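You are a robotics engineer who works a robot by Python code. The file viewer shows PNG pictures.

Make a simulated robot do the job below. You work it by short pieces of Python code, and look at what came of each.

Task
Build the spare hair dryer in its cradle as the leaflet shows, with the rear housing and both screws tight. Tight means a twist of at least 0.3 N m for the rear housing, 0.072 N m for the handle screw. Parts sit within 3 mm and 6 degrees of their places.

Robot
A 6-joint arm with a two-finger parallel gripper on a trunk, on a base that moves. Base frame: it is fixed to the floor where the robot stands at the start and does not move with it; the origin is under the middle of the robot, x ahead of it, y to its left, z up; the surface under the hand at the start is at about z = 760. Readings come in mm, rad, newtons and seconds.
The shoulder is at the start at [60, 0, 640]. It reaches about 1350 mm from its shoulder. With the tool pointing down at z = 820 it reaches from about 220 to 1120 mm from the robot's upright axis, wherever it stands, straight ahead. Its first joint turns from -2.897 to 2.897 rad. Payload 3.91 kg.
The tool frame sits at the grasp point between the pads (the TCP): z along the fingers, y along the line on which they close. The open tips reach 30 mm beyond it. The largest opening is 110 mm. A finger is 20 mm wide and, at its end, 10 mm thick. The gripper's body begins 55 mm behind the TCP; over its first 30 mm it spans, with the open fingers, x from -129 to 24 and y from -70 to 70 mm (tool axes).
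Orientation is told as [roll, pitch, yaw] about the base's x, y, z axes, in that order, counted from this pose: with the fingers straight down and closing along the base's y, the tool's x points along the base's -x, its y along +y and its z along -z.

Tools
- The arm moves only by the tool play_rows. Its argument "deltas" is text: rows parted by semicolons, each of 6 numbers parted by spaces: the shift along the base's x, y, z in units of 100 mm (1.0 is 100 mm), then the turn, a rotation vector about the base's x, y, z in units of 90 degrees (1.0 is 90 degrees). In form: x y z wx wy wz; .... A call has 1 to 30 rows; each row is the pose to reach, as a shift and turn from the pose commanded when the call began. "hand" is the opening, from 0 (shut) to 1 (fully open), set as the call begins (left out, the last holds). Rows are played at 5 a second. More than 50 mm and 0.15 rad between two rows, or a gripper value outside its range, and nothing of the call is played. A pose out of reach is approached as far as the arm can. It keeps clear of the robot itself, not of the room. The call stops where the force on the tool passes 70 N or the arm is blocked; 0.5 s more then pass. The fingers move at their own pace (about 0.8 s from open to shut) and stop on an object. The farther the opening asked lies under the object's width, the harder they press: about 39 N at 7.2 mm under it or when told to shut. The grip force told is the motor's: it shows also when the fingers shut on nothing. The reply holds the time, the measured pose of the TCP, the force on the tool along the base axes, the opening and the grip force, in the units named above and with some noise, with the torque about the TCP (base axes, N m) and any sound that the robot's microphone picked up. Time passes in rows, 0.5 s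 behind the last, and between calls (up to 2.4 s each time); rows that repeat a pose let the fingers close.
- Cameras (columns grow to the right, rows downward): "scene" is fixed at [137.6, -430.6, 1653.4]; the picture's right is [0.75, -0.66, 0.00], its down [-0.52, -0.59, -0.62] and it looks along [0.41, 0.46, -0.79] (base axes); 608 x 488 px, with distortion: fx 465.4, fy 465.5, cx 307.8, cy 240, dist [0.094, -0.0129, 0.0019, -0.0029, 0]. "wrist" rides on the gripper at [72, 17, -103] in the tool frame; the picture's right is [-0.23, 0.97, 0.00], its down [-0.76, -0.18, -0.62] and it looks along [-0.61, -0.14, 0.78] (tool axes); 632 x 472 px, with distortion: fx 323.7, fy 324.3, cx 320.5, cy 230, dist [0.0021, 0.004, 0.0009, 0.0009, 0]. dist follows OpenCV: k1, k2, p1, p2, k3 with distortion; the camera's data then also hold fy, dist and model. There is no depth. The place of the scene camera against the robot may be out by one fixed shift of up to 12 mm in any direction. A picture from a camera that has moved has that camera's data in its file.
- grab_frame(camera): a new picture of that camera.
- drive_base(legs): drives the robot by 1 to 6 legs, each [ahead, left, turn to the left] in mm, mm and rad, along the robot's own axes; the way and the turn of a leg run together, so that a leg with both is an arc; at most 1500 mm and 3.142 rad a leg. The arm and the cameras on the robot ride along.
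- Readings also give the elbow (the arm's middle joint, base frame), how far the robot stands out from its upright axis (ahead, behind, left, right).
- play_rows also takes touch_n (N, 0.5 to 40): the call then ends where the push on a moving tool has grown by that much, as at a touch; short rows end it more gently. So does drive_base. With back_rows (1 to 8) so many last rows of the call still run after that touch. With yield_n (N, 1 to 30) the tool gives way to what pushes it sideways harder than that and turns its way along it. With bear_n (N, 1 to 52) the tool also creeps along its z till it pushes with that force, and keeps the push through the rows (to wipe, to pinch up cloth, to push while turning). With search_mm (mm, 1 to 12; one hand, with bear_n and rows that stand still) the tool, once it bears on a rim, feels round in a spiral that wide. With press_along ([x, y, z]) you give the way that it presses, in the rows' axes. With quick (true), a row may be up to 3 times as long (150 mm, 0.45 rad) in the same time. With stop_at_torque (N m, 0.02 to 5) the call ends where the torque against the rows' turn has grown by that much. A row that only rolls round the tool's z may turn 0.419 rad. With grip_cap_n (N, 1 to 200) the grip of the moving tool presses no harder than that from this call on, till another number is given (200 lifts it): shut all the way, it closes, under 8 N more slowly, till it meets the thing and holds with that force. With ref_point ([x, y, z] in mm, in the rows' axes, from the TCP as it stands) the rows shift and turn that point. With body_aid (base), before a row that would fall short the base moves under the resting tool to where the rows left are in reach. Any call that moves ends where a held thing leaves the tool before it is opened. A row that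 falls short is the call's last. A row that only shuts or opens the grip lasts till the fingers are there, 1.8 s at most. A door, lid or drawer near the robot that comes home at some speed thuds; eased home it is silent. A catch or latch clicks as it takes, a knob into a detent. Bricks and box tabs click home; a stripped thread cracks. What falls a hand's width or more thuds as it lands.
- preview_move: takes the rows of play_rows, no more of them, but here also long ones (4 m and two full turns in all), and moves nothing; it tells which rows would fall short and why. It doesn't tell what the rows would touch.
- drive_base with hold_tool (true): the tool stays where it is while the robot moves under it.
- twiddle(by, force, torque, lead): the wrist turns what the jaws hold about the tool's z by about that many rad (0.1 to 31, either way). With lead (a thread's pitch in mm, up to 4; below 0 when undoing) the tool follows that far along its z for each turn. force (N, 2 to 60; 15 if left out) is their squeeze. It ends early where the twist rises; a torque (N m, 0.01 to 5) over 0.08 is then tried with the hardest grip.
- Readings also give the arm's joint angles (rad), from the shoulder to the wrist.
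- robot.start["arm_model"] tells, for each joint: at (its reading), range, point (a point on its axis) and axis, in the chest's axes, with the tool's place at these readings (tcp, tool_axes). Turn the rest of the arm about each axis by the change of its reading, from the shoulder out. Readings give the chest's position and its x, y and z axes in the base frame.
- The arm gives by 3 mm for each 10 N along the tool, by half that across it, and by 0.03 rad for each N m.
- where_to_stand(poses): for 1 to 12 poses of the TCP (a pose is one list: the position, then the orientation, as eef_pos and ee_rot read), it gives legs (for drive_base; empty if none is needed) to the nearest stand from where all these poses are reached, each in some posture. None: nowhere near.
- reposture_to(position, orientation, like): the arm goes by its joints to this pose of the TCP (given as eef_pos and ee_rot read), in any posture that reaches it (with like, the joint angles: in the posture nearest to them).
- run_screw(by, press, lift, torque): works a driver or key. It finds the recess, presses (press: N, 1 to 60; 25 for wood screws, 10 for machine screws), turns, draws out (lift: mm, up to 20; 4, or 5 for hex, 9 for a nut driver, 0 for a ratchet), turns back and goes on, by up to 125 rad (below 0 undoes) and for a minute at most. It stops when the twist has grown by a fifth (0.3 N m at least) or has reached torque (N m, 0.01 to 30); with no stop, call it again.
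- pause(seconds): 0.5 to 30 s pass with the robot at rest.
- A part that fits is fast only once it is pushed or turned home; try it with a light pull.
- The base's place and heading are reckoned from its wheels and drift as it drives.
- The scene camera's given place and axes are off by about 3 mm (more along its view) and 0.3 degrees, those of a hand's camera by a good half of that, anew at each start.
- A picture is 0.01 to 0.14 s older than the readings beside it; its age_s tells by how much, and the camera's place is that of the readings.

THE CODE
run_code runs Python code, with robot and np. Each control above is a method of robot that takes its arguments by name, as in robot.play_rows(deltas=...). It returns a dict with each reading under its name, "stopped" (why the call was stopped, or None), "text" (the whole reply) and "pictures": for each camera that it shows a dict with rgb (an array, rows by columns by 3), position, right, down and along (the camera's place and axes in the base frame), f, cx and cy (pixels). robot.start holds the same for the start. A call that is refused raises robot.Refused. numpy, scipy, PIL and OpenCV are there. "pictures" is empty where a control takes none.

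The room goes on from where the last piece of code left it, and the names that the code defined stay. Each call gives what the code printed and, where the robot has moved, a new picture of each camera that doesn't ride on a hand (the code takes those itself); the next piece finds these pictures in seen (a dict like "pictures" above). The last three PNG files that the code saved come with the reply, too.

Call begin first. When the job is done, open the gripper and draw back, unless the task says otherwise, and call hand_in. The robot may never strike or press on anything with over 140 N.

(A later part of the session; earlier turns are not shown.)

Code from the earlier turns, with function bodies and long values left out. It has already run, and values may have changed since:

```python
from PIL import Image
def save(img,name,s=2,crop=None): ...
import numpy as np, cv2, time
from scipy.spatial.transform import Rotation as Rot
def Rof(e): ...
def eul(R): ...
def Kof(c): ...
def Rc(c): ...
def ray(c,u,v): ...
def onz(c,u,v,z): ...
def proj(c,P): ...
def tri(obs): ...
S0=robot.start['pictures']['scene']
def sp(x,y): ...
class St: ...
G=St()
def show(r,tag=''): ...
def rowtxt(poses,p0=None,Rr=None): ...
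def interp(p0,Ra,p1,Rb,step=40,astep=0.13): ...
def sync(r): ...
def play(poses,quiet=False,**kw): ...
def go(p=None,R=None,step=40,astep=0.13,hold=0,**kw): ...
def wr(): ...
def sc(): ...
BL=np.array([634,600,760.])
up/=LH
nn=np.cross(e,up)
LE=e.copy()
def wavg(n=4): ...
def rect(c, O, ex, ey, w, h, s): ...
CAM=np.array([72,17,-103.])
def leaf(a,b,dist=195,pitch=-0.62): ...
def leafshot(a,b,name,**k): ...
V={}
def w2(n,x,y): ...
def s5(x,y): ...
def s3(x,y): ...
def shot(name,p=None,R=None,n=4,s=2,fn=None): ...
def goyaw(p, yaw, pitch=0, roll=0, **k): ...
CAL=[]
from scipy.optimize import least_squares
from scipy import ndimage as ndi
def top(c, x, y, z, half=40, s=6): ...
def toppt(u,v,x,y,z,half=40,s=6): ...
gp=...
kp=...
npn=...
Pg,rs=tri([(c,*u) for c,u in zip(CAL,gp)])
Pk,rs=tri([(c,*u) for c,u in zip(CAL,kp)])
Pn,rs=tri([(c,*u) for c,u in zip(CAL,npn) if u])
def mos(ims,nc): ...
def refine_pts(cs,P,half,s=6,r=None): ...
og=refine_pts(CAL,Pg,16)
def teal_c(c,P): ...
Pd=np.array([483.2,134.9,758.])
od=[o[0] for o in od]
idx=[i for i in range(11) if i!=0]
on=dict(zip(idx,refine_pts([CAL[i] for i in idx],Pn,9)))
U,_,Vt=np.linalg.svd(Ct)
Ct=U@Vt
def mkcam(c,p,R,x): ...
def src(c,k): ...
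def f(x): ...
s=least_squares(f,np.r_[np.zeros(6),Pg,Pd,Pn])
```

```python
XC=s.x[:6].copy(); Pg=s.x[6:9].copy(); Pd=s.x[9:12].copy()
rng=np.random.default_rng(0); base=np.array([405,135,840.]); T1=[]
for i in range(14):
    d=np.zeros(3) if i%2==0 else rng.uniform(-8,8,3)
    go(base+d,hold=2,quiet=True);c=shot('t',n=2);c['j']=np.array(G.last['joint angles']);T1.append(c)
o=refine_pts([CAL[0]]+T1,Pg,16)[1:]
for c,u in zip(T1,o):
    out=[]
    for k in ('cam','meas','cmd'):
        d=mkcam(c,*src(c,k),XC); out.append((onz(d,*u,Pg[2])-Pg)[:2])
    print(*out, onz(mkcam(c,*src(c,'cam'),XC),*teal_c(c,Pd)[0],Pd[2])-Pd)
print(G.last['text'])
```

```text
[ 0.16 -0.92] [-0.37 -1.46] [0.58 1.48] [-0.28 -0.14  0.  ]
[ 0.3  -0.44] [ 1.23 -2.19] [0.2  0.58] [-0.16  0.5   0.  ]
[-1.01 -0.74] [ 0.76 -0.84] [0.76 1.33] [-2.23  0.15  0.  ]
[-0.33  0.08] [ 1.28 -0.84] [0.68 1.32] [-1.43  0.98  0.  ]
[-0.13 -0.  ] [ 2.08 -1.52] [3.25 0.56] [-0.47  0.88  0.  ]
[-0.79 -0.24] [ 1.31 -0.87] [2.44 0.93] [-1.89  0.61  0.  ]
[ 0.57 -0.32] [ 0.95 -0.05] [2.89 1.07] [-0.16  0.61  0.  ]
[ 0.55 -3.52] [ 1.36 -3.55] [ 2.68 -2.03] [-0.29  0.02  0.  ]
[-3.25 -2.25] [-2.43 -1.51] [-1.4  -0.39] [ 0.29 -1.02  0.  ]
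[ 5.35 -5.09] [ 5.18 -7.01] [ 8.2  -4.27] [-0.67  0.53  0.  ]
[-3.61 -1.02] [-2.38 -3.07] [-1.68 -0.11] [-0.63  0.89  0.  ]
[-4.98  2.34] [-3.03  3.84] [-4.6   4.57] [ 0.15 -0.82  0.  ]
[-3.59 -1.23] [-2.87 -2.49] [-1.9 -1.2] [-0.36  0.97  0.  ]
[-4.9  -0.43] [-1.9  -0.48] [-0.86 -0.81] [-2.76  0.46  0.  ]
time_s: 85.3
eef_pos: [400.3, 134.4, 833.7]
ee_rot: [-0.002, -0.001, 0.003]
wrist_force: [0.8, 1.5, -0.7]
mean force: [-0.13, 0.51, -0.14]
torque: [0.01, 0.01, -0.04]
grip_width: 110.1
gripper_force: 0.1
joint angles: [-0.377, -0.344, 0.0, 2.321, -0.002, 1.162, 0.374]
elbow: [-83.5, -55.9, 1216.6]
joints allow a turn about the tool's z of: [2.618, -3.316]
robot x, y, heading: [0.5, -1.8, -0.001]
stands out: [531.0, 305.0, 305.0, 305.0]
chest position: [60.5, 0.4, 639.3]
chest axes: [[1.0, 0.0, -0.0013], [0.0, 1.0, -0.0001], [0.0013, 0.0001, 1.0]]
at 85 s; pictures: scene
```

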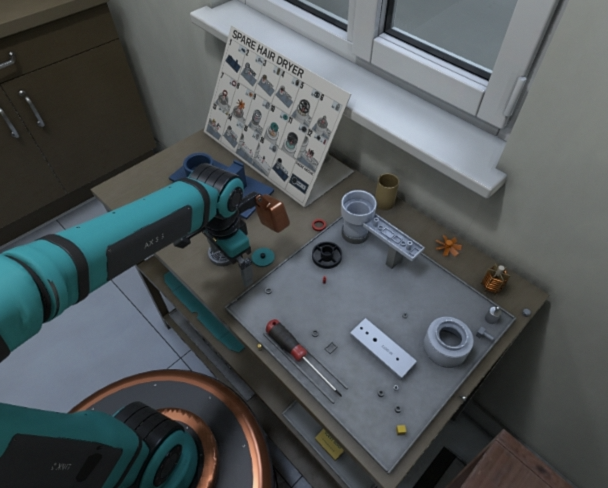

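```python
go([430,50,1050],[0,0,0],quiet=True)
z=S0['right'];y=S0['along'];x=np.cross(y,z);Rs=np.array([x,y,z]).T;U,_,Vt=np.linalg.svd(Rs);Rs=U@Vt
pt=np.array([560,-270,1200.])
print(robot.preview_move(deltas=rowtxt([(pt,Rs)]))['text'])
r=go(pt,Rs,hold=3)
c=sc();Rm=Rof(r['ee_rot']);pm=np.array(r['eef_pos'])
def side(c,pm,Rm,ax,name):
    O=pm+Rm[:,ax]*(-200)+Rm[:,2]*(-350)
    im=rect(c,O,Rm[:,2],Rm[:,ax],400,360,3).copy()
    for k in range(-350,51,50): cv2.line(im,((k+350)*3,0),((k+350)*3,1080),(255,255,0),1);cv2.putText(im,str(k),((k+350)*3+2,14),0,0.5,(255,255,0))
    for k in range(-200,161,50): cv2.line(im,(0,(k+200)*3),(1200,(k+200)*3),(255,255,0),1);cv2.putText(im,str(k),(2,(k+200)*3-3),0,0.5,(255,255,0))
    Image.fromarray(im).save(name)
side(c,pm,Rm,0,'a.png')
R2=Rs@Rot.from_rotvec([0,0,np.pi/2]).as_matrix()
print(robot.preview_move(deltas=rowtxt([(pt,R2)]))['text'])
r=go(pt,R2,hold=3);side(sc(),np.array(r['eef_pos']),Rof(r['ee_rot']),1,'b.png')
```

```text
every row is in reach
 t90 p [ 558.  -271.7 1201.6] e [-1.572, -0.665, 0.851] F [0.2 0.1 0.4] T [-0.01, -0.01, 0.01] w 110.1 gf 0.0 stop: None
    mean force: [0.35, -0.24, 1.02] | joints allow a turn about the tool's z of: [2.094, -3.84]
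every row is in reach
 t94 p [ 559.4 -271.7 1201.5] e [1.57, -0.903, -2.287] F [-0.7  0.  -0.7] T [-0.01, -0.02, 0.04] w 110.1 gf 0.0 stop: None
    mean force: [-0.1, -0.55, -0.14] | joints allow a turn about the tool's z of: [0.524, -5.411]
at 94 s; pictures: scene, a.png, b.png
```

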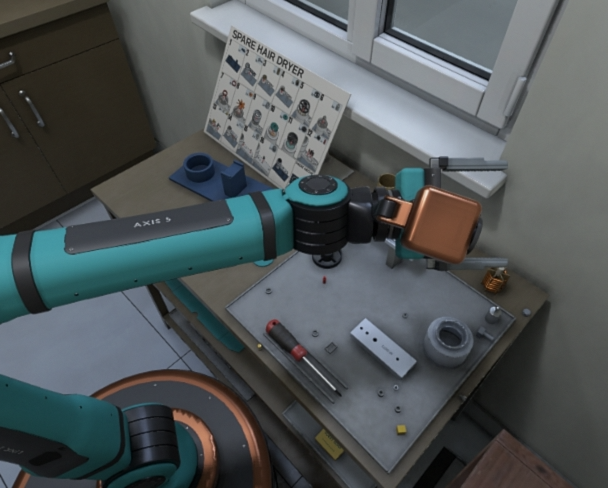

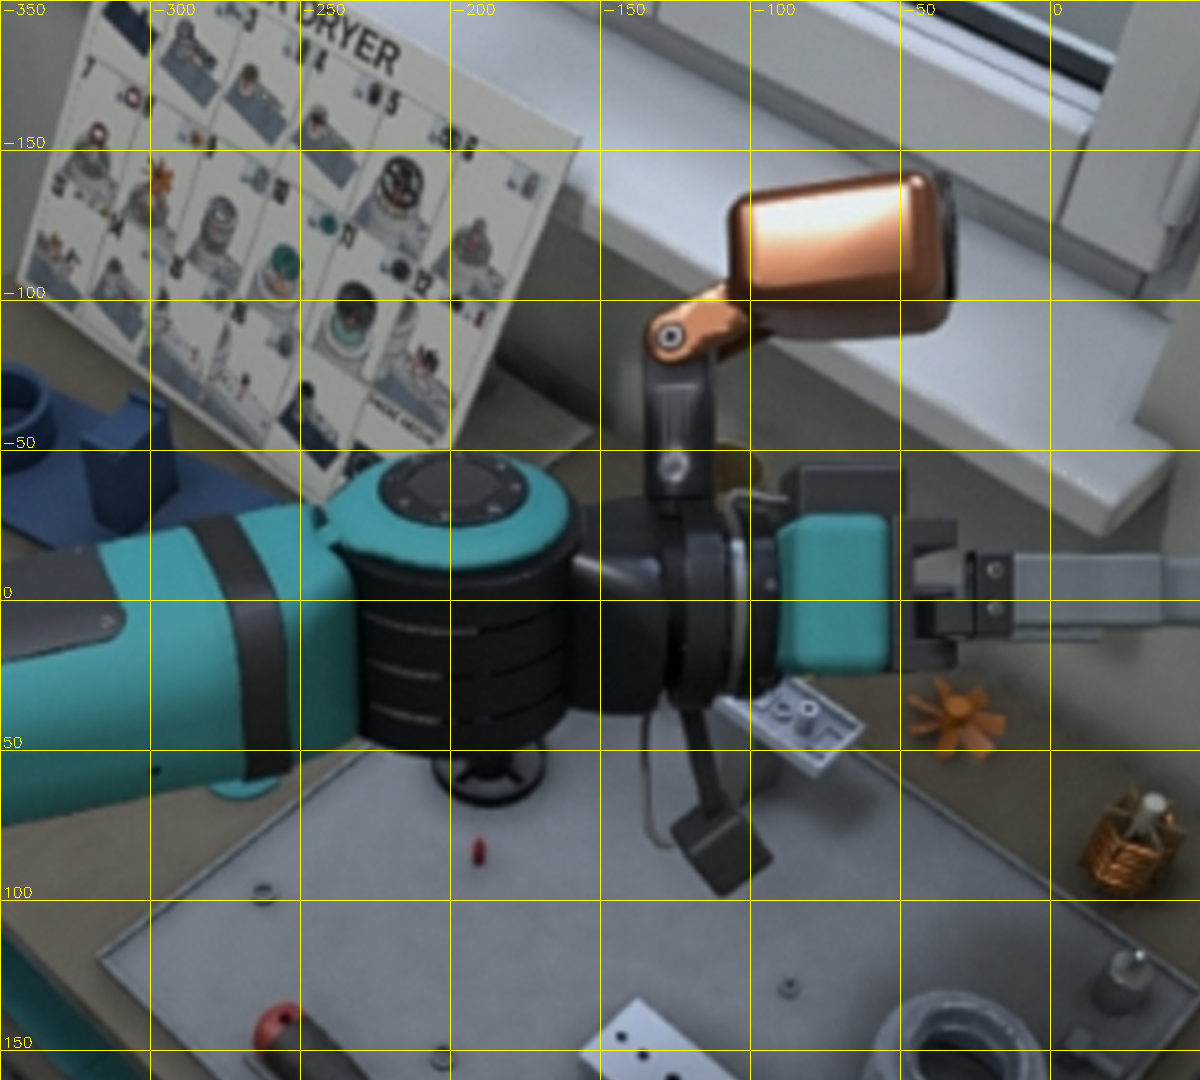

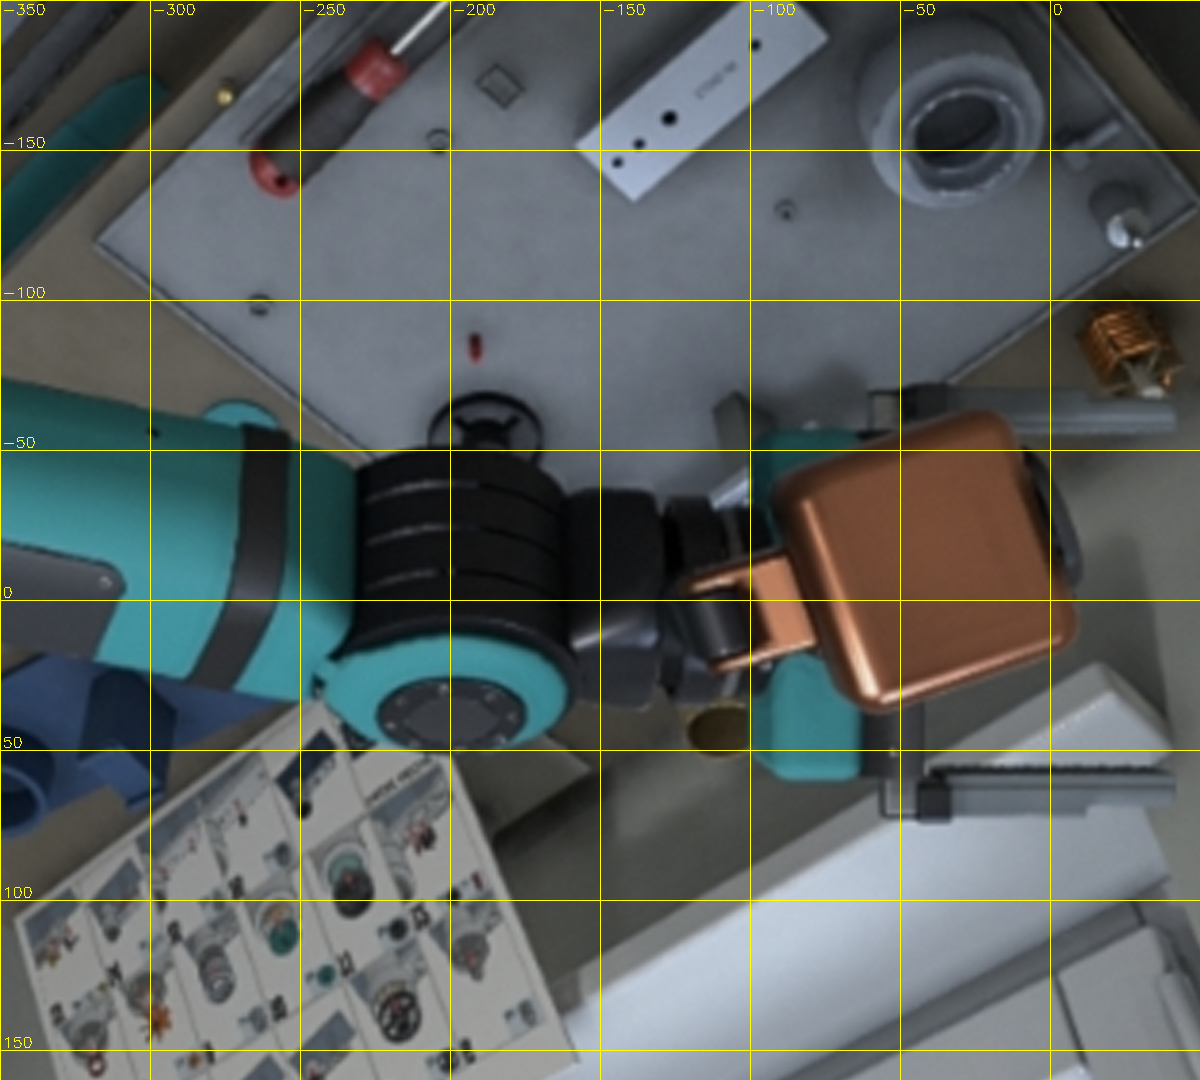

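```python
go(pt,Rs,quiet=True); go([450,-50,1080],[0,0,0],quiet=True)
def fix(c):
    p1,R1=src(c,'cam');p2,R2=src(c,'meas')
    R=Rot.from_matrix([R1,R2]).mean().as_matrix(); p=0.55*p1+0.45*p2
    d=mkcam(c,p,R,XC); d['P']=p; d['R']=R; return d
def shot(name,p=None,R=None,n=3,s=2,fn=None):
    if p is not None: go(p,R,hold=2,quiet=True)
    c=wavg(n)
    c['tp']=np.array(G.last['eef_pos']);c['te']=np.array(G.last['ee_rot']);c['cp']=G.p.copy();c['cR']=G.R.copy();c['w']=G.last['grip_width']
    c=fix(c);V[name]=c
    if fn: save(c['rgb'][:320],fn,s)
    return c
def viewpose(tgt,dist,yaw,pitch=0,roll=0,dv=(-0.36,-0.09,0.93)):
    R=Rof([roll,pitch,yaw]) if False else Rot.from_euler('z',yaw).as_matrix()@Rof([roll,pitch,0])
    d=R@np.array(dv);d/=np.linalg.norm(d); return np.array(tgt,float)-d*dist-R@CAM,R
def look(name,tgt,dist,yaw,pitch=0,roll=0,**k):
    p,R=viewpose(tgt,dist,yaw,pitch,roll,**k)
    y0=eul(G.R)[2]
    if abs(yaw-y0)>2.5: go((G.p+p)/2,[0,0,(yaw+y0)/2],quiet=True)
    return shot(name,p,R)
for k in ('a1','a2','a3','a4','a5','a6','b1','b2'):
    c=V[k]; p,R=src(c,'cam'); V[k]=mkcam(c,p,R,XC)
B=[]
for i,(t,d,yaw,pit) in enumerate([([700,10,855],200,0,0),([700,-60,850],200,0,0),([700,0,855],200,-1.2,0),([700,0,855],200,-1.57,0.2),([700,-20,855],200,1.2,0),([700,-20,850],210,1.57,0.2)]):
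    print(viewpose(t,d,yaw,pit)[0]); B.append(look('B%d'%i,t,d,yaw,pit))
Image.fromarray(mos([c['rgb'][:300] for c in B],2)).save('a.png')
```

```text
[700.09  10.98 937.76]
[700.09 -59.02 932.76]
[700.94   0.27 937.76]
[700.99 -16.53 936.09]
[699.12 -19.56 937.76]
[698.14  -5.14 940.91]
at 114 s; pictures: scene, a.png
```

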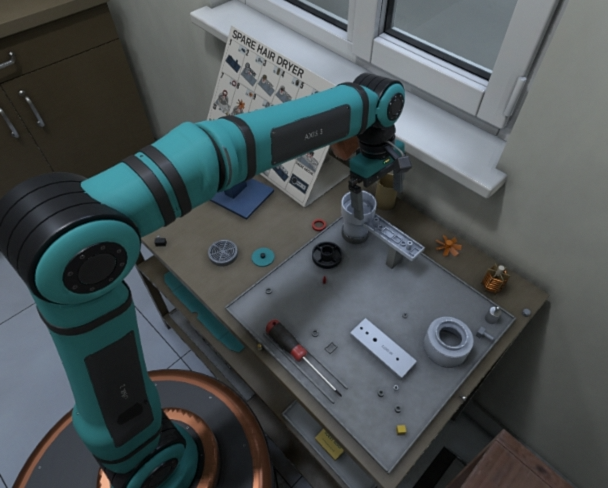

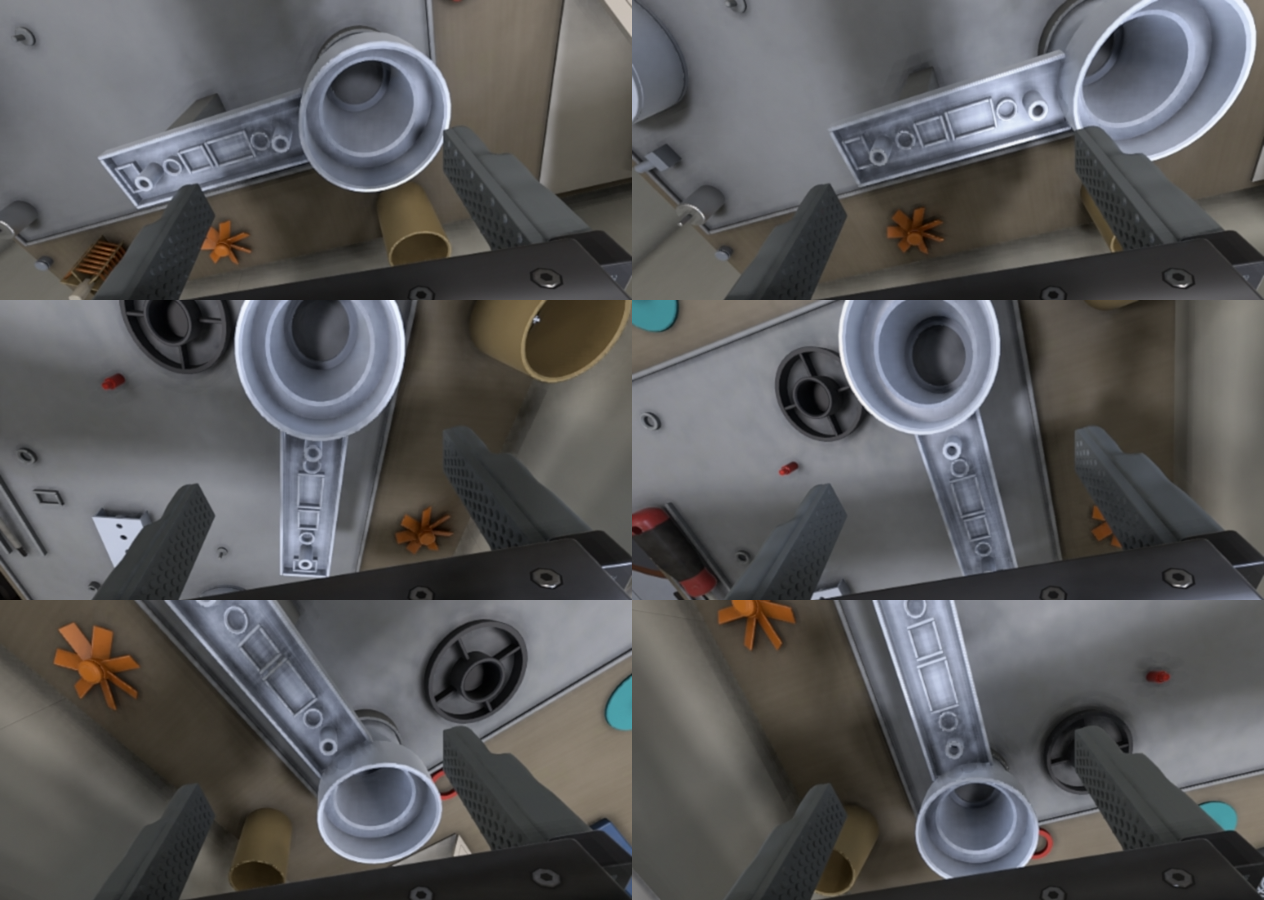

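```python
Image.fromarray(mos([c['rgb'][:280,130:550] for c in T1],4)).save('a.png')
for c in T1: print(c['tp'])
S1=sc()
d=np.abs(S1['rgb'].astype(int)-S0['rgb']).sum(2)
save(S1['rgb'],'b.png',3,(130,130,570,488))
```

```text
[403.5 132.2 841.8]
[407.3 128.8 835.7]
[404.6 132.9 841.1]
[397.5 138.  847.5]
[403.2 133.1 842. ]
[405.2 137.  842. ]
[402.9 133.9 840.5]
[410.8 138.4 831.6]
[403.8 133.9 840.6]
[407.7 124.7 843.6]
[404.3 132.  840. ]
[401.1 140.2 841.6]
[403.3 134.1 842.3]
[400.3 134.4 833.7]
at 114 s; pictures: a.png, b.png
```

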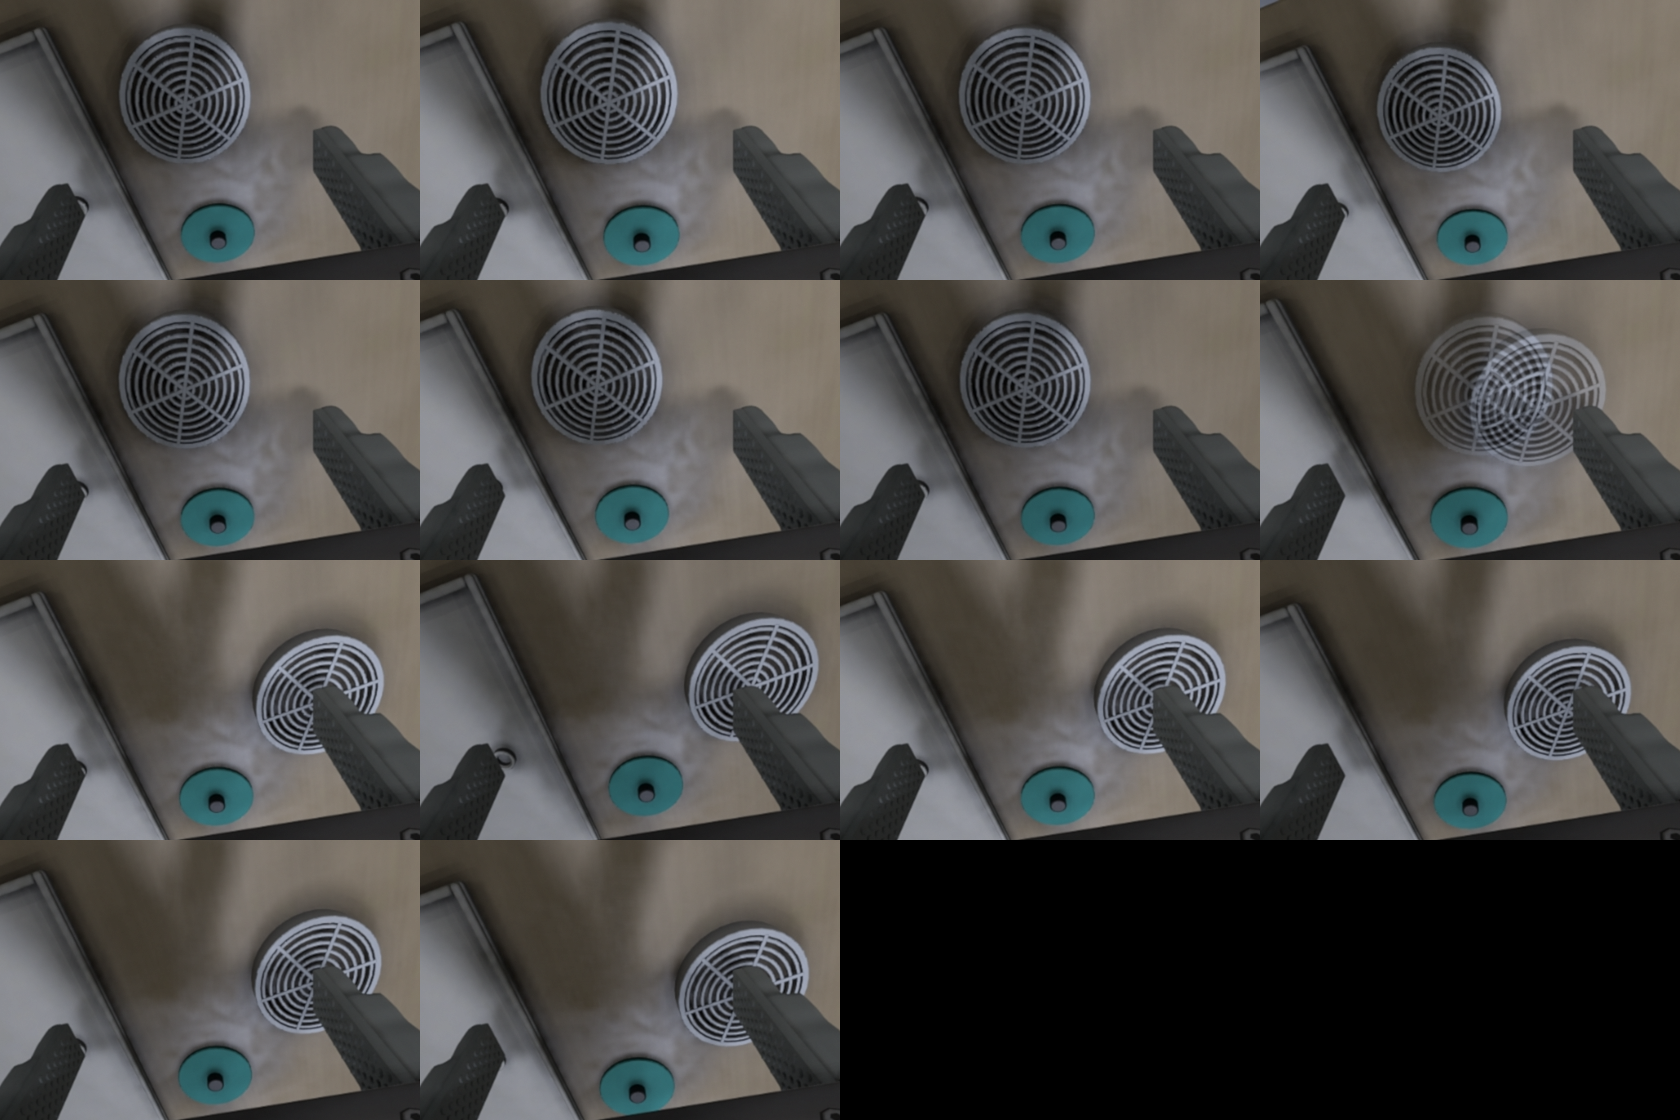

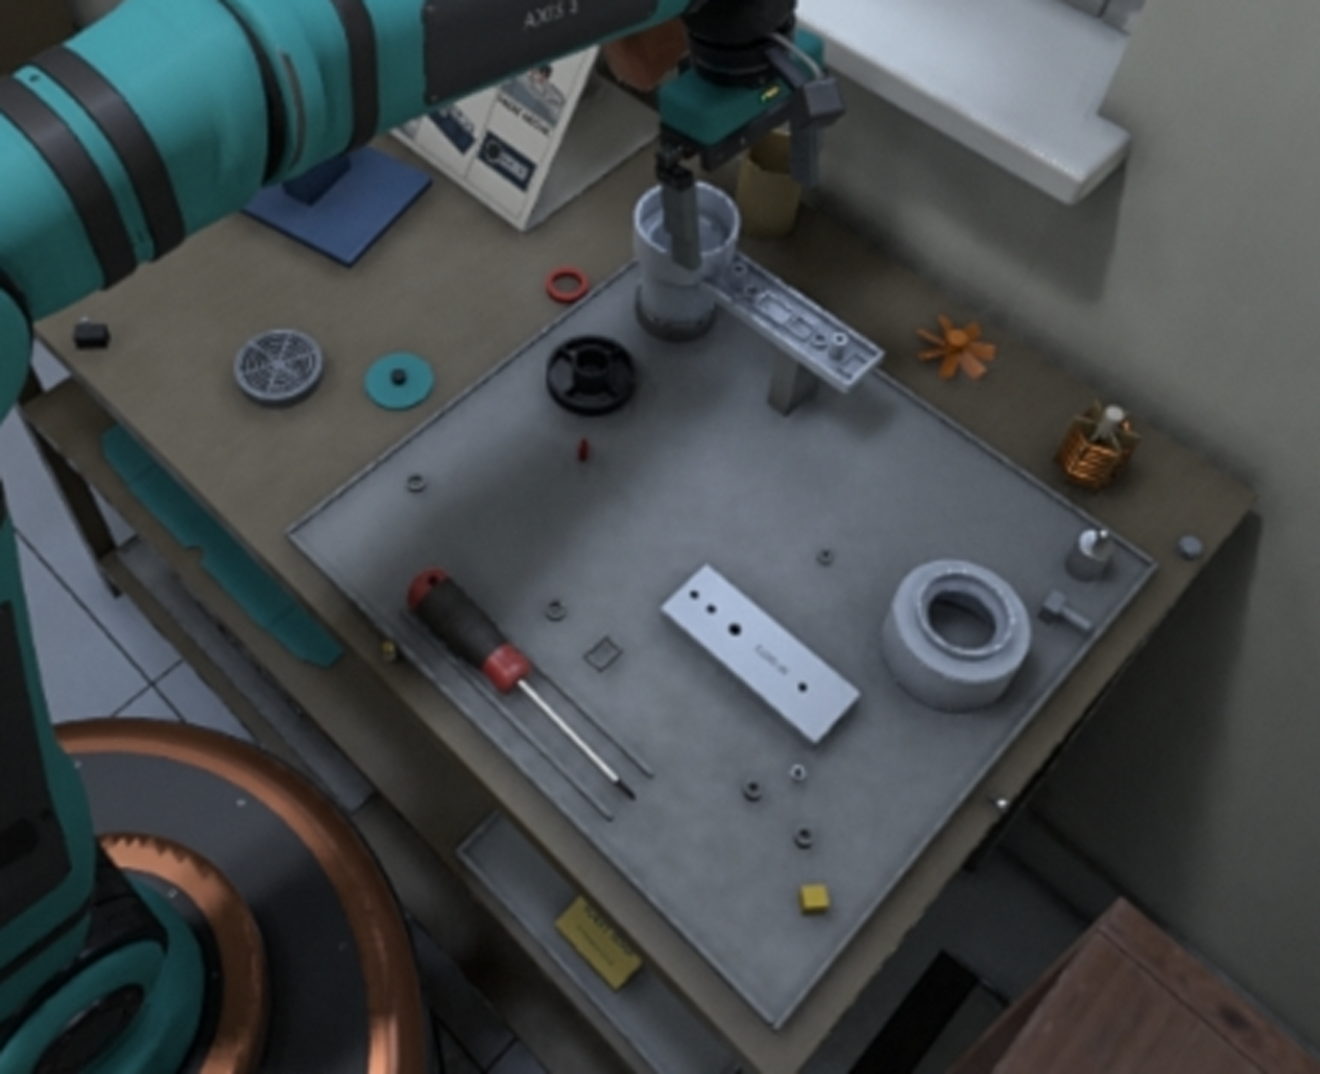

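```python
def boxpts(x0,x1,y0,y1,z0,z1,d=10):
    ax=[np.linspace(a,b,max(2,int(np.ceil((b-a)/d))+1)) for a,b in((x0,x1),(y0,y1),(z0,z1))]
    P=np.stack(np.meshgrid(*ax,indexing='ij'),-1); m=np.zeros(P.shape[:3],bool); m[[0,-1]]=1;m[:,[0,-1]]=1;m[:,:,[0,-1]]=1
    return P[m]
def cylpts(r,z0,z1): return np.array([[r*np.cos(a),r*np.sin(a),z] for a in np.linspace(0,6.28,24) for z in np.linspace(z0,z1,6)])
HB={'body':boxpts(-45,25,-64,64,-100,-50),'orange':boxpts(-138,-85,-50,32,-118,-45),'brk':boxpts(-95,-35,-15,15,-145,-115),'cam':boxpts(62,100,0,35,-138,-95),'wrist':cylpts(38,-165,-100),'j5':cylpts(60,-250,-160)}
def handpts(w):
    d=dict(HB); d['fing']=np.vstack([boxpts(-10,10,w/2,w/2+10,5,30,5),boxpts(-10,10,-w/2-10,-w/2,5,30,5),boxpts(-11,11,w/2,w/2+15,-45,5,6),boxpts(-11,11,-w/2-15,-w/2,-45,5,6)]); return d
def sdbox(Q,lo,hi):
    q=np.maximum(np.array(lo)-Q,Q-np.array(hi)); return np.linalg.norm(np.maximum(q,0),axis=1)+np.minimum(q.max(1),0)
OBJ={}  # name:(x,y,r,ztop)
WALLX=[905.]
def obst(P):
    o={}
    xw=P[:,0]+0.042*(P[:,1]+250)
    o['wall']=WALLX[0]-xw
    o['sill']=sdbox(np.c_[xw,P[:,1],P[:,2]],[WALLX[0]-56,-176,948],[1200,900,982])
    Q=(P-BL)@np.array([LE,up,nn]).T
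    o['leaf']=sdbox(Q,[-8,-5,-40],[422,305,3])
    o['table']=np.where((P[:,0]>300)&(P[:,1]>-395),P[:,2]-759,999)
    for k,(x,y,r,zt) in OBJ.items():
        a=np.hypot(P[:,0]-x,P[:,1]-y)-r;b=P[:,2]-zt; o[k]=np.hypot(np.maximum(a,0),np.maximum(b,0))+np.minimum(np.maximum(a,b),0)
    return o
def clear(p,R,w=110,n=3,skip=()):
    out=[]
    for k,Q in handpts(w).items():
        for kk,d in obst(Q@R.T+p).items():
            if (k,kk) in skip or kk in skip or k in skip: continue
            out.append((round(float(d.min()),1),k,kk))
    return sorted(out)[:n]
def pathclear(poses,w,skip=()):
    return min((clear(p,R,w,1,skip)[0] for p,R in poses))
def go(p=None,R=None,step=40,astep=0.13,hold=0,margin=8,skip=(),**kw):
    p=G.p.copy() if p is None else np.array(p,float); R=G.R.copy() if R is None else (Rof(R) if len(np.shape(R))==1 else R)
    if margin is not None:
        w=max(G.last['grip_width'],110*kw.get('hand',0))
        m=pathclear(interp(G.p,G.R,p,R,15,0.1),w,tuple(skip)+(('fing','table'),))
        if m[0]<margin: raise RuntimeError('too close %s'%(m,))
    ps=interp(G.p,G.R,p,R,step,astep); ps+= [ps[-1]]*hold
    return play(ps,**kw)
def circ(x,y,z,r,n=72,a0=0,a1=2*np.pi):
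    a=np.linspace(a0,a1,n,endpoint=False); return np.c_[x+r*np.cos(a),y+r*np.sin(a),np.full(n,z)]
def handmask(c):
    # true where the hand hides the view
    m=np.zeros(c['rgb'].shape[:2],np.uint8)
    if m.shape[0]!=472: return m>0
    cv2.fillPoly(m,[np.array([[0,318],[60,305],[570,232],[632,225],[632,472],[0,472]])],1)
    w=c.get('w',110)+1
    t=mkcam(c,np.zeros(3),np.eye(3),XC)
    for sg in (1,-1):
        for (z0,z1,th) in ((5,31,11),(-45,8,16)):
            P=boxpts(-11,11,*sorted([sg*(w/2-2),sg*(w/2+th)]),z0,z1,100)
            cv2.fillConvexPoly(m,cv2.convexHull(proj(t,P).astype(np.float32)).astype(np.int32),1)
    return m>0
def edgeobs(c,P,Pout,k,pol,chan=None,thr=1.5):
    uv=proj(c,P);n=proj(c,Pout)-uv
    t=np.roll(uv,-1,0)-np.roll(uv,1,0); nr=np.c_[t[:,1],-t[:,0]]; nr/=np.linalg.norm(nr,axis=1)[:,None]+1e-9; nr*=np.sign((nr*n).sum(1))[:,None]
    g=(c['rgb'].astype(np.float32)@np.array(chan if chan is not None else [.3,.5,.2],np.float32))
    ss=np.arange(-k-1,k+1.01,0.25); X=uv[:,None,:]+ss[None,:,None]*nr[:,None,:]
    prof=ndi.map_coordinates(g,[X[...,1],X[...,0]],order=3,mode='nearest')
    d=ndi.gaussian_filter1d(prof,2,axis=1,order=1)*4 if pol in(1,-1,0) else -ndi.gaussian_filter1d(prof,3,axis=1,order=2)*16*(1 if pol=='b' else -1)
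    d=np.abs(d) if pol==0 else (d*pol if pol in (1,-1) else d)
    d[:,:4]=-9;d[:,-4:]=-9; j=d.argmax(1); st=d.max(1)
    hm=c.setdefault('hm',handmask(c)); ui=uv.round().astype(int)
    ok=(st>thr)&(j>4)&(j<len(ss)-5)&(ui[:,0]>2)&(ui[:,1]>2)&(ui[:,0]<g.shape[1]-3)&(ui[:,1]<g.shape[0]-3)
    ok[ok]&=~hm[ui[ok,1],ui[ok,0]]
    return ok,uv+ss[j][:,None]*nr,nr
def fitc(cs,x,y,z,r,pol=0,ks=(4,2.5,1.5),free='xyzr',chan=None,arc=None,thr=1.5,vb=True):
    # pol +1: brighter outside, -1: brighter inside, 'b' bright ridge, 'd' dark line. arc: 'far'/'near'/None
    q=np.array([x,y,z,r],float);fi=['xyzr'.index(a) for a in free]
    for k in ks:
        ob=[]
        for c in cs:
            ok,e_,nr=edgeobs(c,circ(*q),circ(*q[:3],q[3]+.5),k,pol,chan,thr)
            if arc:
                dv=q[:2]-c['position'][:2];dv/=np.linalg.norm(dv);cs_=(circ(0,0,0,1)[:,:2]@dv)
                ok&=(cs_>-0.15) if arc=='far' else (cs_<0.15)
            ob.append((ok,e_,nr))
        def f(v):
            qq=q.copy();qq[fi]=v
            return np.concatenate([((proj(c,circ(*qq))-e_)*nr).sum(1)[ok] for c,(ok,e_,nr) in zip(cs,ob)])
        s=least_squares(f,q[fi],loss='soft_l1',f_scale=0.5);q[fi]=s.x
    if vb: print('circle',q,'n',len(s.fun),'mad %.2f'%np.median(np.abs(s.fun)))
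    return q
def overlay(c,curves,ctr=None,half=60,s=4):
    u,v=proj(c,ctr if ctr is not None else np.mean(curves[0],0))[0]
    M=np.array([[s,0,(half-u)*s],[0,s,(half-v)*s]],float)
    im=cv2.warpAffine(c['rgb'],M,(int(2*half*s),int(2*half*s)),flags=cv2.INTER_CUBIC)
    for i,P in enumerate(curves):
        for a in proj(c,P):
            cv2.circle(im,tuple(np.round((a*s+M[:,2])*8).astype(int).tolist()),8,[(255,0,0),(0,255,0),(255,255,0),(0,255,255),(255,0,255)][i%5],-1,cv2.LINE_AA,3)
    return im
def out(ims,nc=3,fn='a.png'): Image.fromarray(mos(ims,nc)).save(fn)
print(tri([(B[0],375,115),(B[4],379,812-600),(B[5],976-632,835-600)]))
print(tri([(B[0],280,143),(B[1],1037-632,109),(B[2],313,451-300),(B[3],952-632,450-300),(B[4],328,746-600),(B[5],954-632,749-600)]))
print(tri([(B[0],143,183),(B[1],879-632,156),(B[2],305,565-300)]))
print(tri([(B[0],419,250),(B[4],257,878-600)]))
print(clear(G.p,G.R))
```

```text
(array([694.44,  44.6 , 864.4 ]), [array([1.9, 2.7]), array([ 0.5, -0.6]), array([ 1.3, -1.4])])
(array([698.01, -12.05, 858.8 ]), [array([ 0.5, -1. ]), array([1.2, 1.1]), array([-0.2,  0.7]), array([0.9, 0.5]), array([ 0.4, -1.9]), array([-0.,  1.])])
(array([ 703.41, -104.81,  861.2 ]), [array([-0.2,  0.1]), array([-0.1,  0.9]), array([-0.5, -0.6])])
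(array([829.63,  69.41, 833.09]), [array([0.5, 1.4]), array([ 0.7, -1.2])])
[(54.2, 'orange', 'leaf'), (69.7, 'fing', 'sill'), (74.3, 'body', 'sill')]
at 114 s; pictures: none, as the robot has not moved
```

```python
cs=B+[V['a3']]
rim=fitc(cs,694.5,44.5,866,37,'b',ks=(6,4,2.5))
led=fitc(cs,694.5,44.5,845,28,'b',ks=(6,4,2.5))
b1=fitc(B,698,-12,859,3.3,'b',ks=(3,2,1.5)); b2=fitc(B,703.4,-104.8,859,3.3,'b',ks=(3,2,1.5))
tb=fitc([B[0],B[2],B[4],B[5],V['b2']],829.6,69.4,833,24,'b',ks=(5,3,2))
out([overlay(c,[circ(*rim),circ(*led),circ(*b1,20),circ(*b2,20)],half=110,s=2.5) for c in B])
out([overlay(c,[circ(*tb)],half=70,s=3) for c in [B[0],B[2],B[4],B[5],V['b2']]],3,'b.png')
Image.fromarray(np.hstack([rect(c,[760,100,846],[0,-1,0],[-1,0,0],250,120,5).transpose(1,0,2)[::-1] for c in (B[0],B[1])]).copy()).save('c.png')
```

```text
circle [694.76  41.38 874.92  38.08] n 375 mad 0.70
circle [694.52  40.87 848.61  27.04] n 441 mad 0.66
circle [697.91 -12.12 861.36   4.12] n 430 mad 0.41
circle [ 704.01 -105.77  860.17    4.28] n 216 mad 0.22
circle [827.44  67.42 838.02  24.5 ] n 204 mad 0.48
at 114 s; pictures: a.png, b.png, c.png
```

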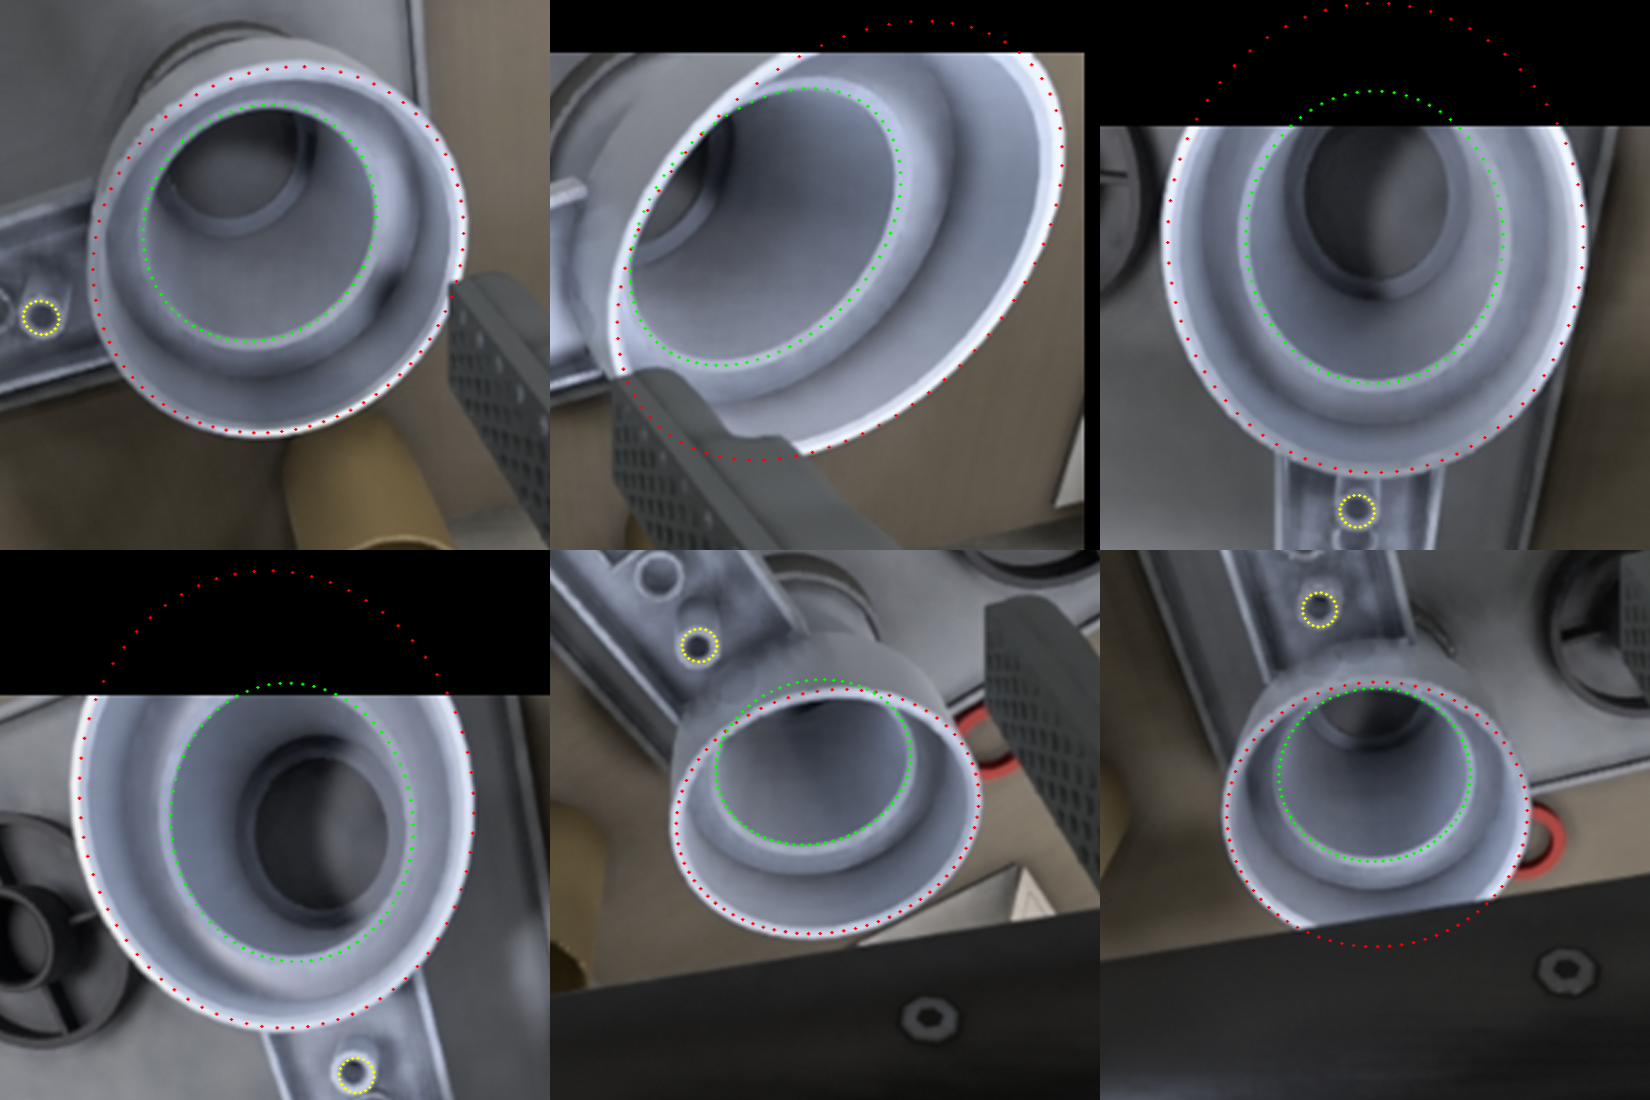

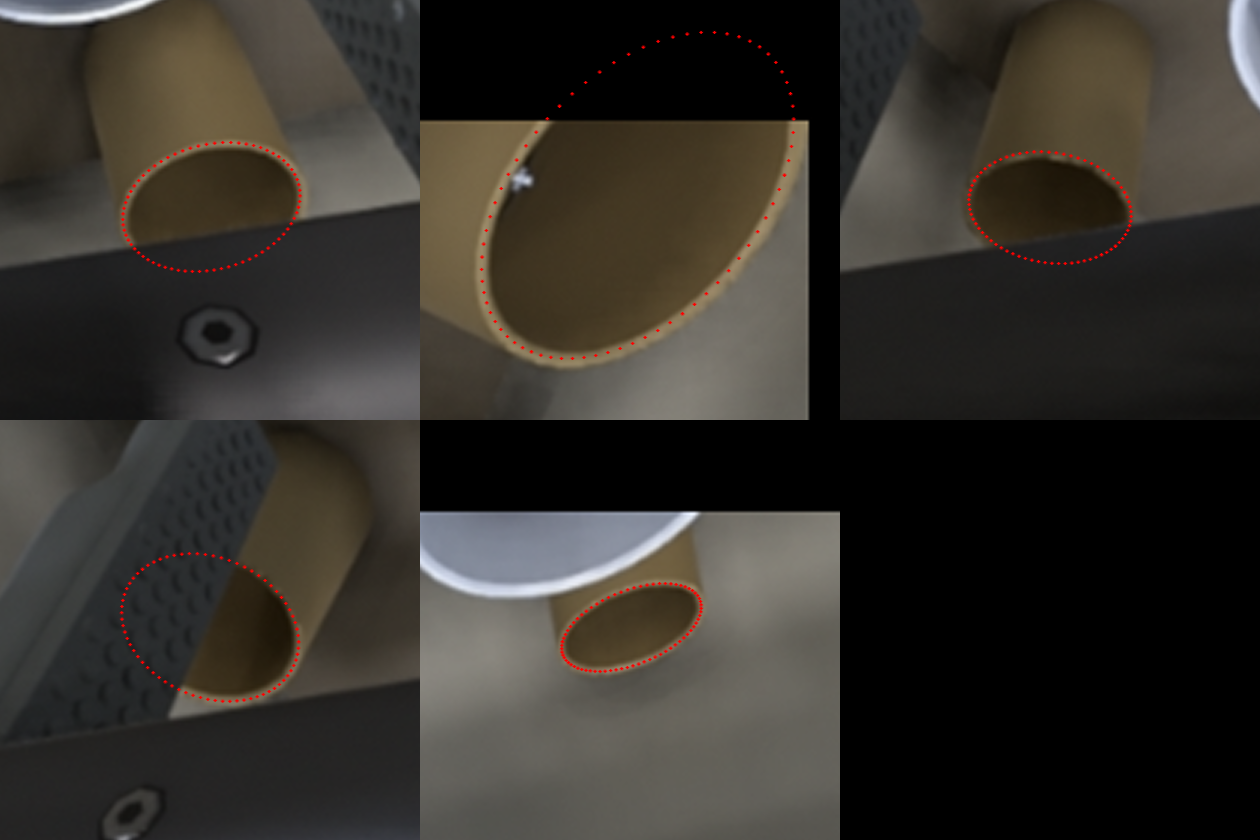

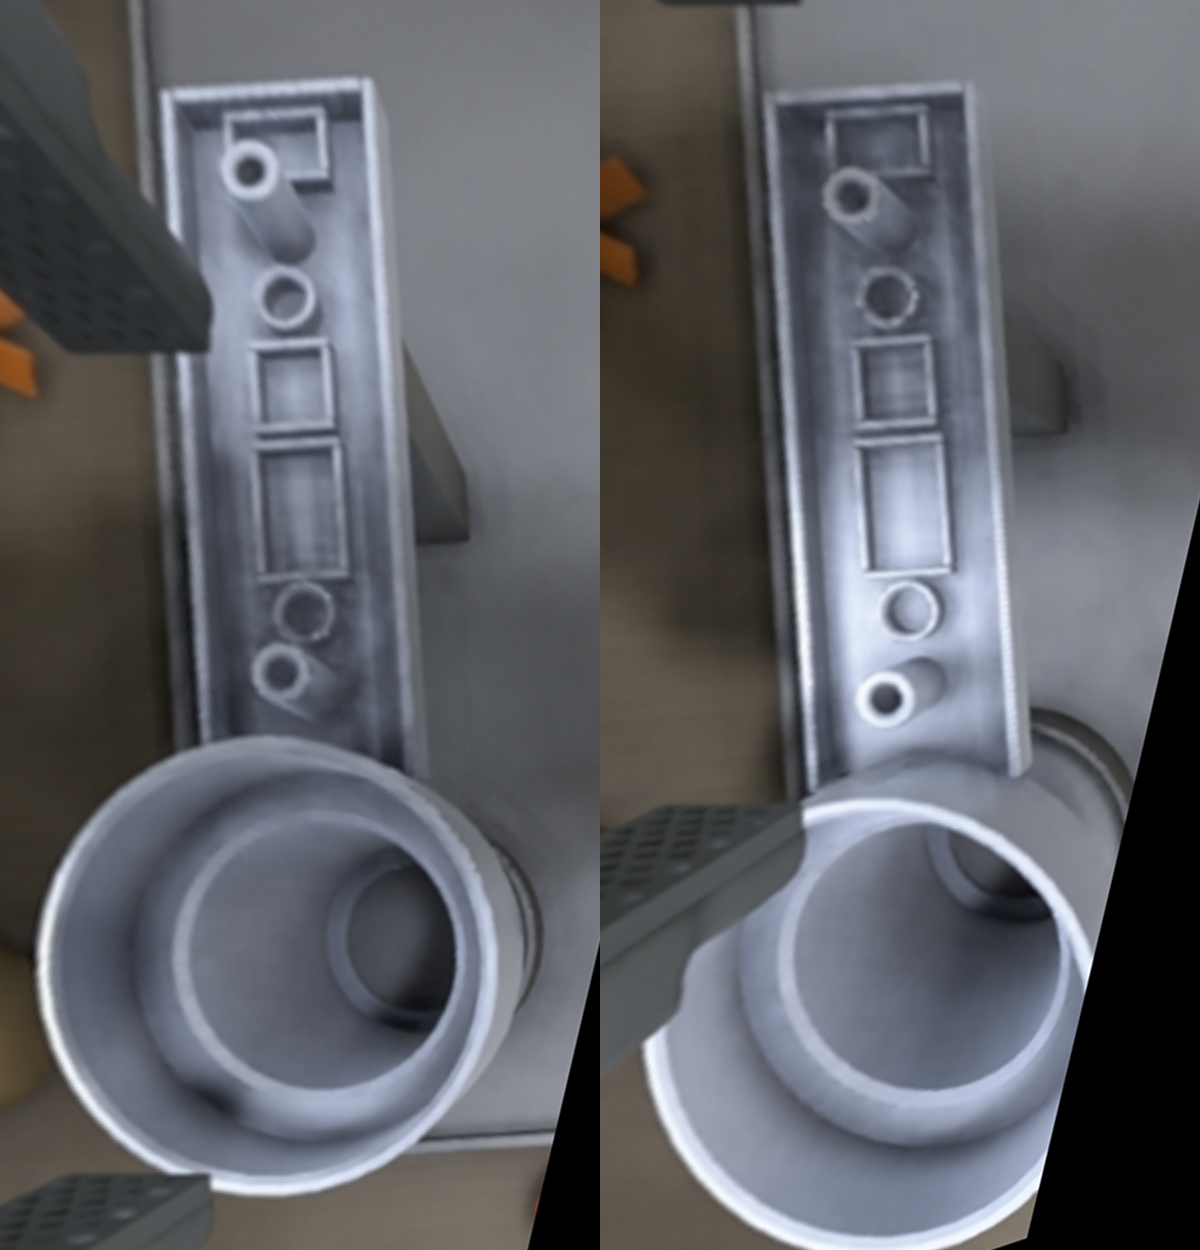

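```python
OBJ['bodyP']=(694.7,41.2,40,875);OBJ['tube']=(827.4,67.4,25.5,838)
go([600,0,1000],[0,0,0.8],quiet=True);go([500,200,1000],[0,0,0],quiet=True)
C=[]
for i,(t,d,yaw,pit) in enumerate([([525,460,800],200,0.28,0),([550,370,820],200,0.28,0),([540,410,810],220,-1.29,0),([545,390,810],210,-1.29,0.25),([540,420,810],220,-2.4,0.1),([545,400,810],210,1.85,0.15)]):
    C.append(look('C%d'%i,t,d,yaw,pit))
out([c['rgb'][:300] for c in C],2)
```

```text
at 137 s; pictures: scene, a.png
```

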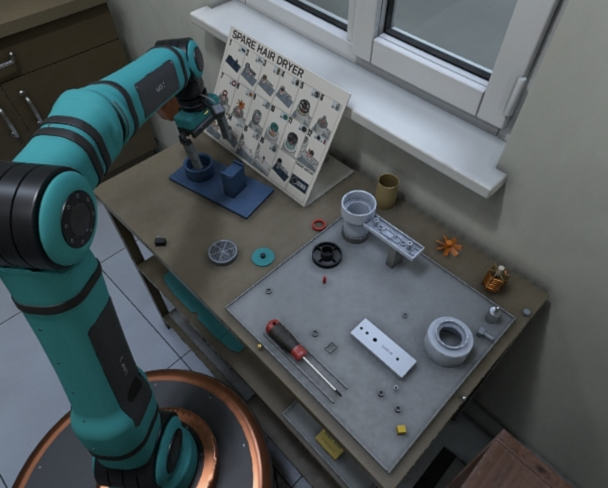

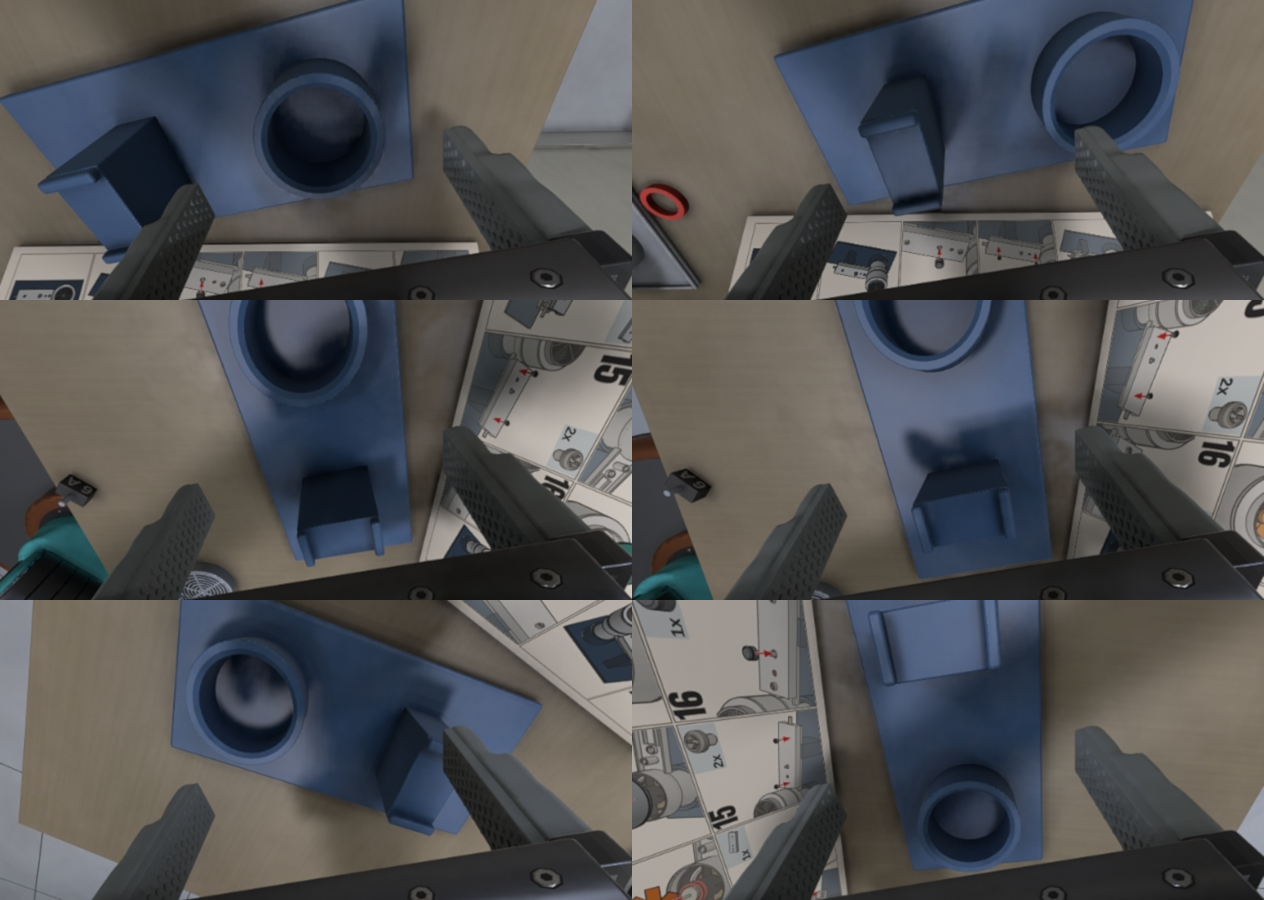

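```python
P,rs=tri([(C[0],318,137),(C[1],1109-632,86),(C[4],245,702-600),(C[5],969-632,822-600)]);print(P,rs)
ro=fitc(C,*P,36,-1,ks=(5,3,2),chan=[0,.3,.7],thr=1)
ri=fitc(C,ro[0],ro[1],ro[2]-2,30.5,1,ks=(3,2),chan=[0,.3,.7],thr=1)
k1,rs=tri([(C[0],0,98),(C[1],776-632,57),(C[3],920-632,577-300),(C[4],459,833-600)]);print(k1,rs)
k2,rs=tri([(C[1],850-632,204),(C[2],411,541-300),(C[3],1050-632,557-300),(C[4],541,706-600)]);print(k2,rs)
k3,rs=tri([(C[0],413,177),(C[1],1166-632,142),(C[5],912-632,870-600)]);print(k3,rs)
k4,rs=tri([(C[4],172,746-600),(C[5],1042-632,858-600),(V['a1'],906/2,126/2)]);print(k4,rs)
print(np.degrees(np.arctan2(*(k1-k4)[[1,0]])),np.degrees(np.arctan2(*(k2-k3)[[1,0]])))
out([overlay(c,[circ(*ro),circ(*ri)],half=90,s=2.5) for c in C])
out([top(c,555,355,838,50,5) for c in C],3,'b.png')
```

```text
[525.56 462.96 798.61] [array([ 3.3, -2.1]), array([-6.5,  4. ]), array([0.5, 2.1]), array([0.2, 2.7])]
circle [526.47 461.54 808.38  37.53] n 291 mad 0.46
circle [526.33 461.49 806.69  30.19] n 310 mad 0.38
[524.31 252.56 767.07] [array([0.8, 0.6]), array([-3. ,  1.3]), array([0. , 1.3]), array([-3.4, -1.3])]
[636.44 286.91 770.83] [array([-0.8,  0.5]), array([0.1, 0. ]), array([-0. ,  0.1]), array([-1.6, -0.3])]
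[568.02 536.1  768.97] [array([1.2, 1. ]), array([-2. ,  0.1]), array([0.9, 0.2])]
[452.7  502.   769.15] [array([-1.1, -0. ]), array([-0.1, -0.6]), array([-0.4,  0.3])]
-73.98076811705606 -74.6484923127156
at 137 s; pictures: a.png, b.png
```

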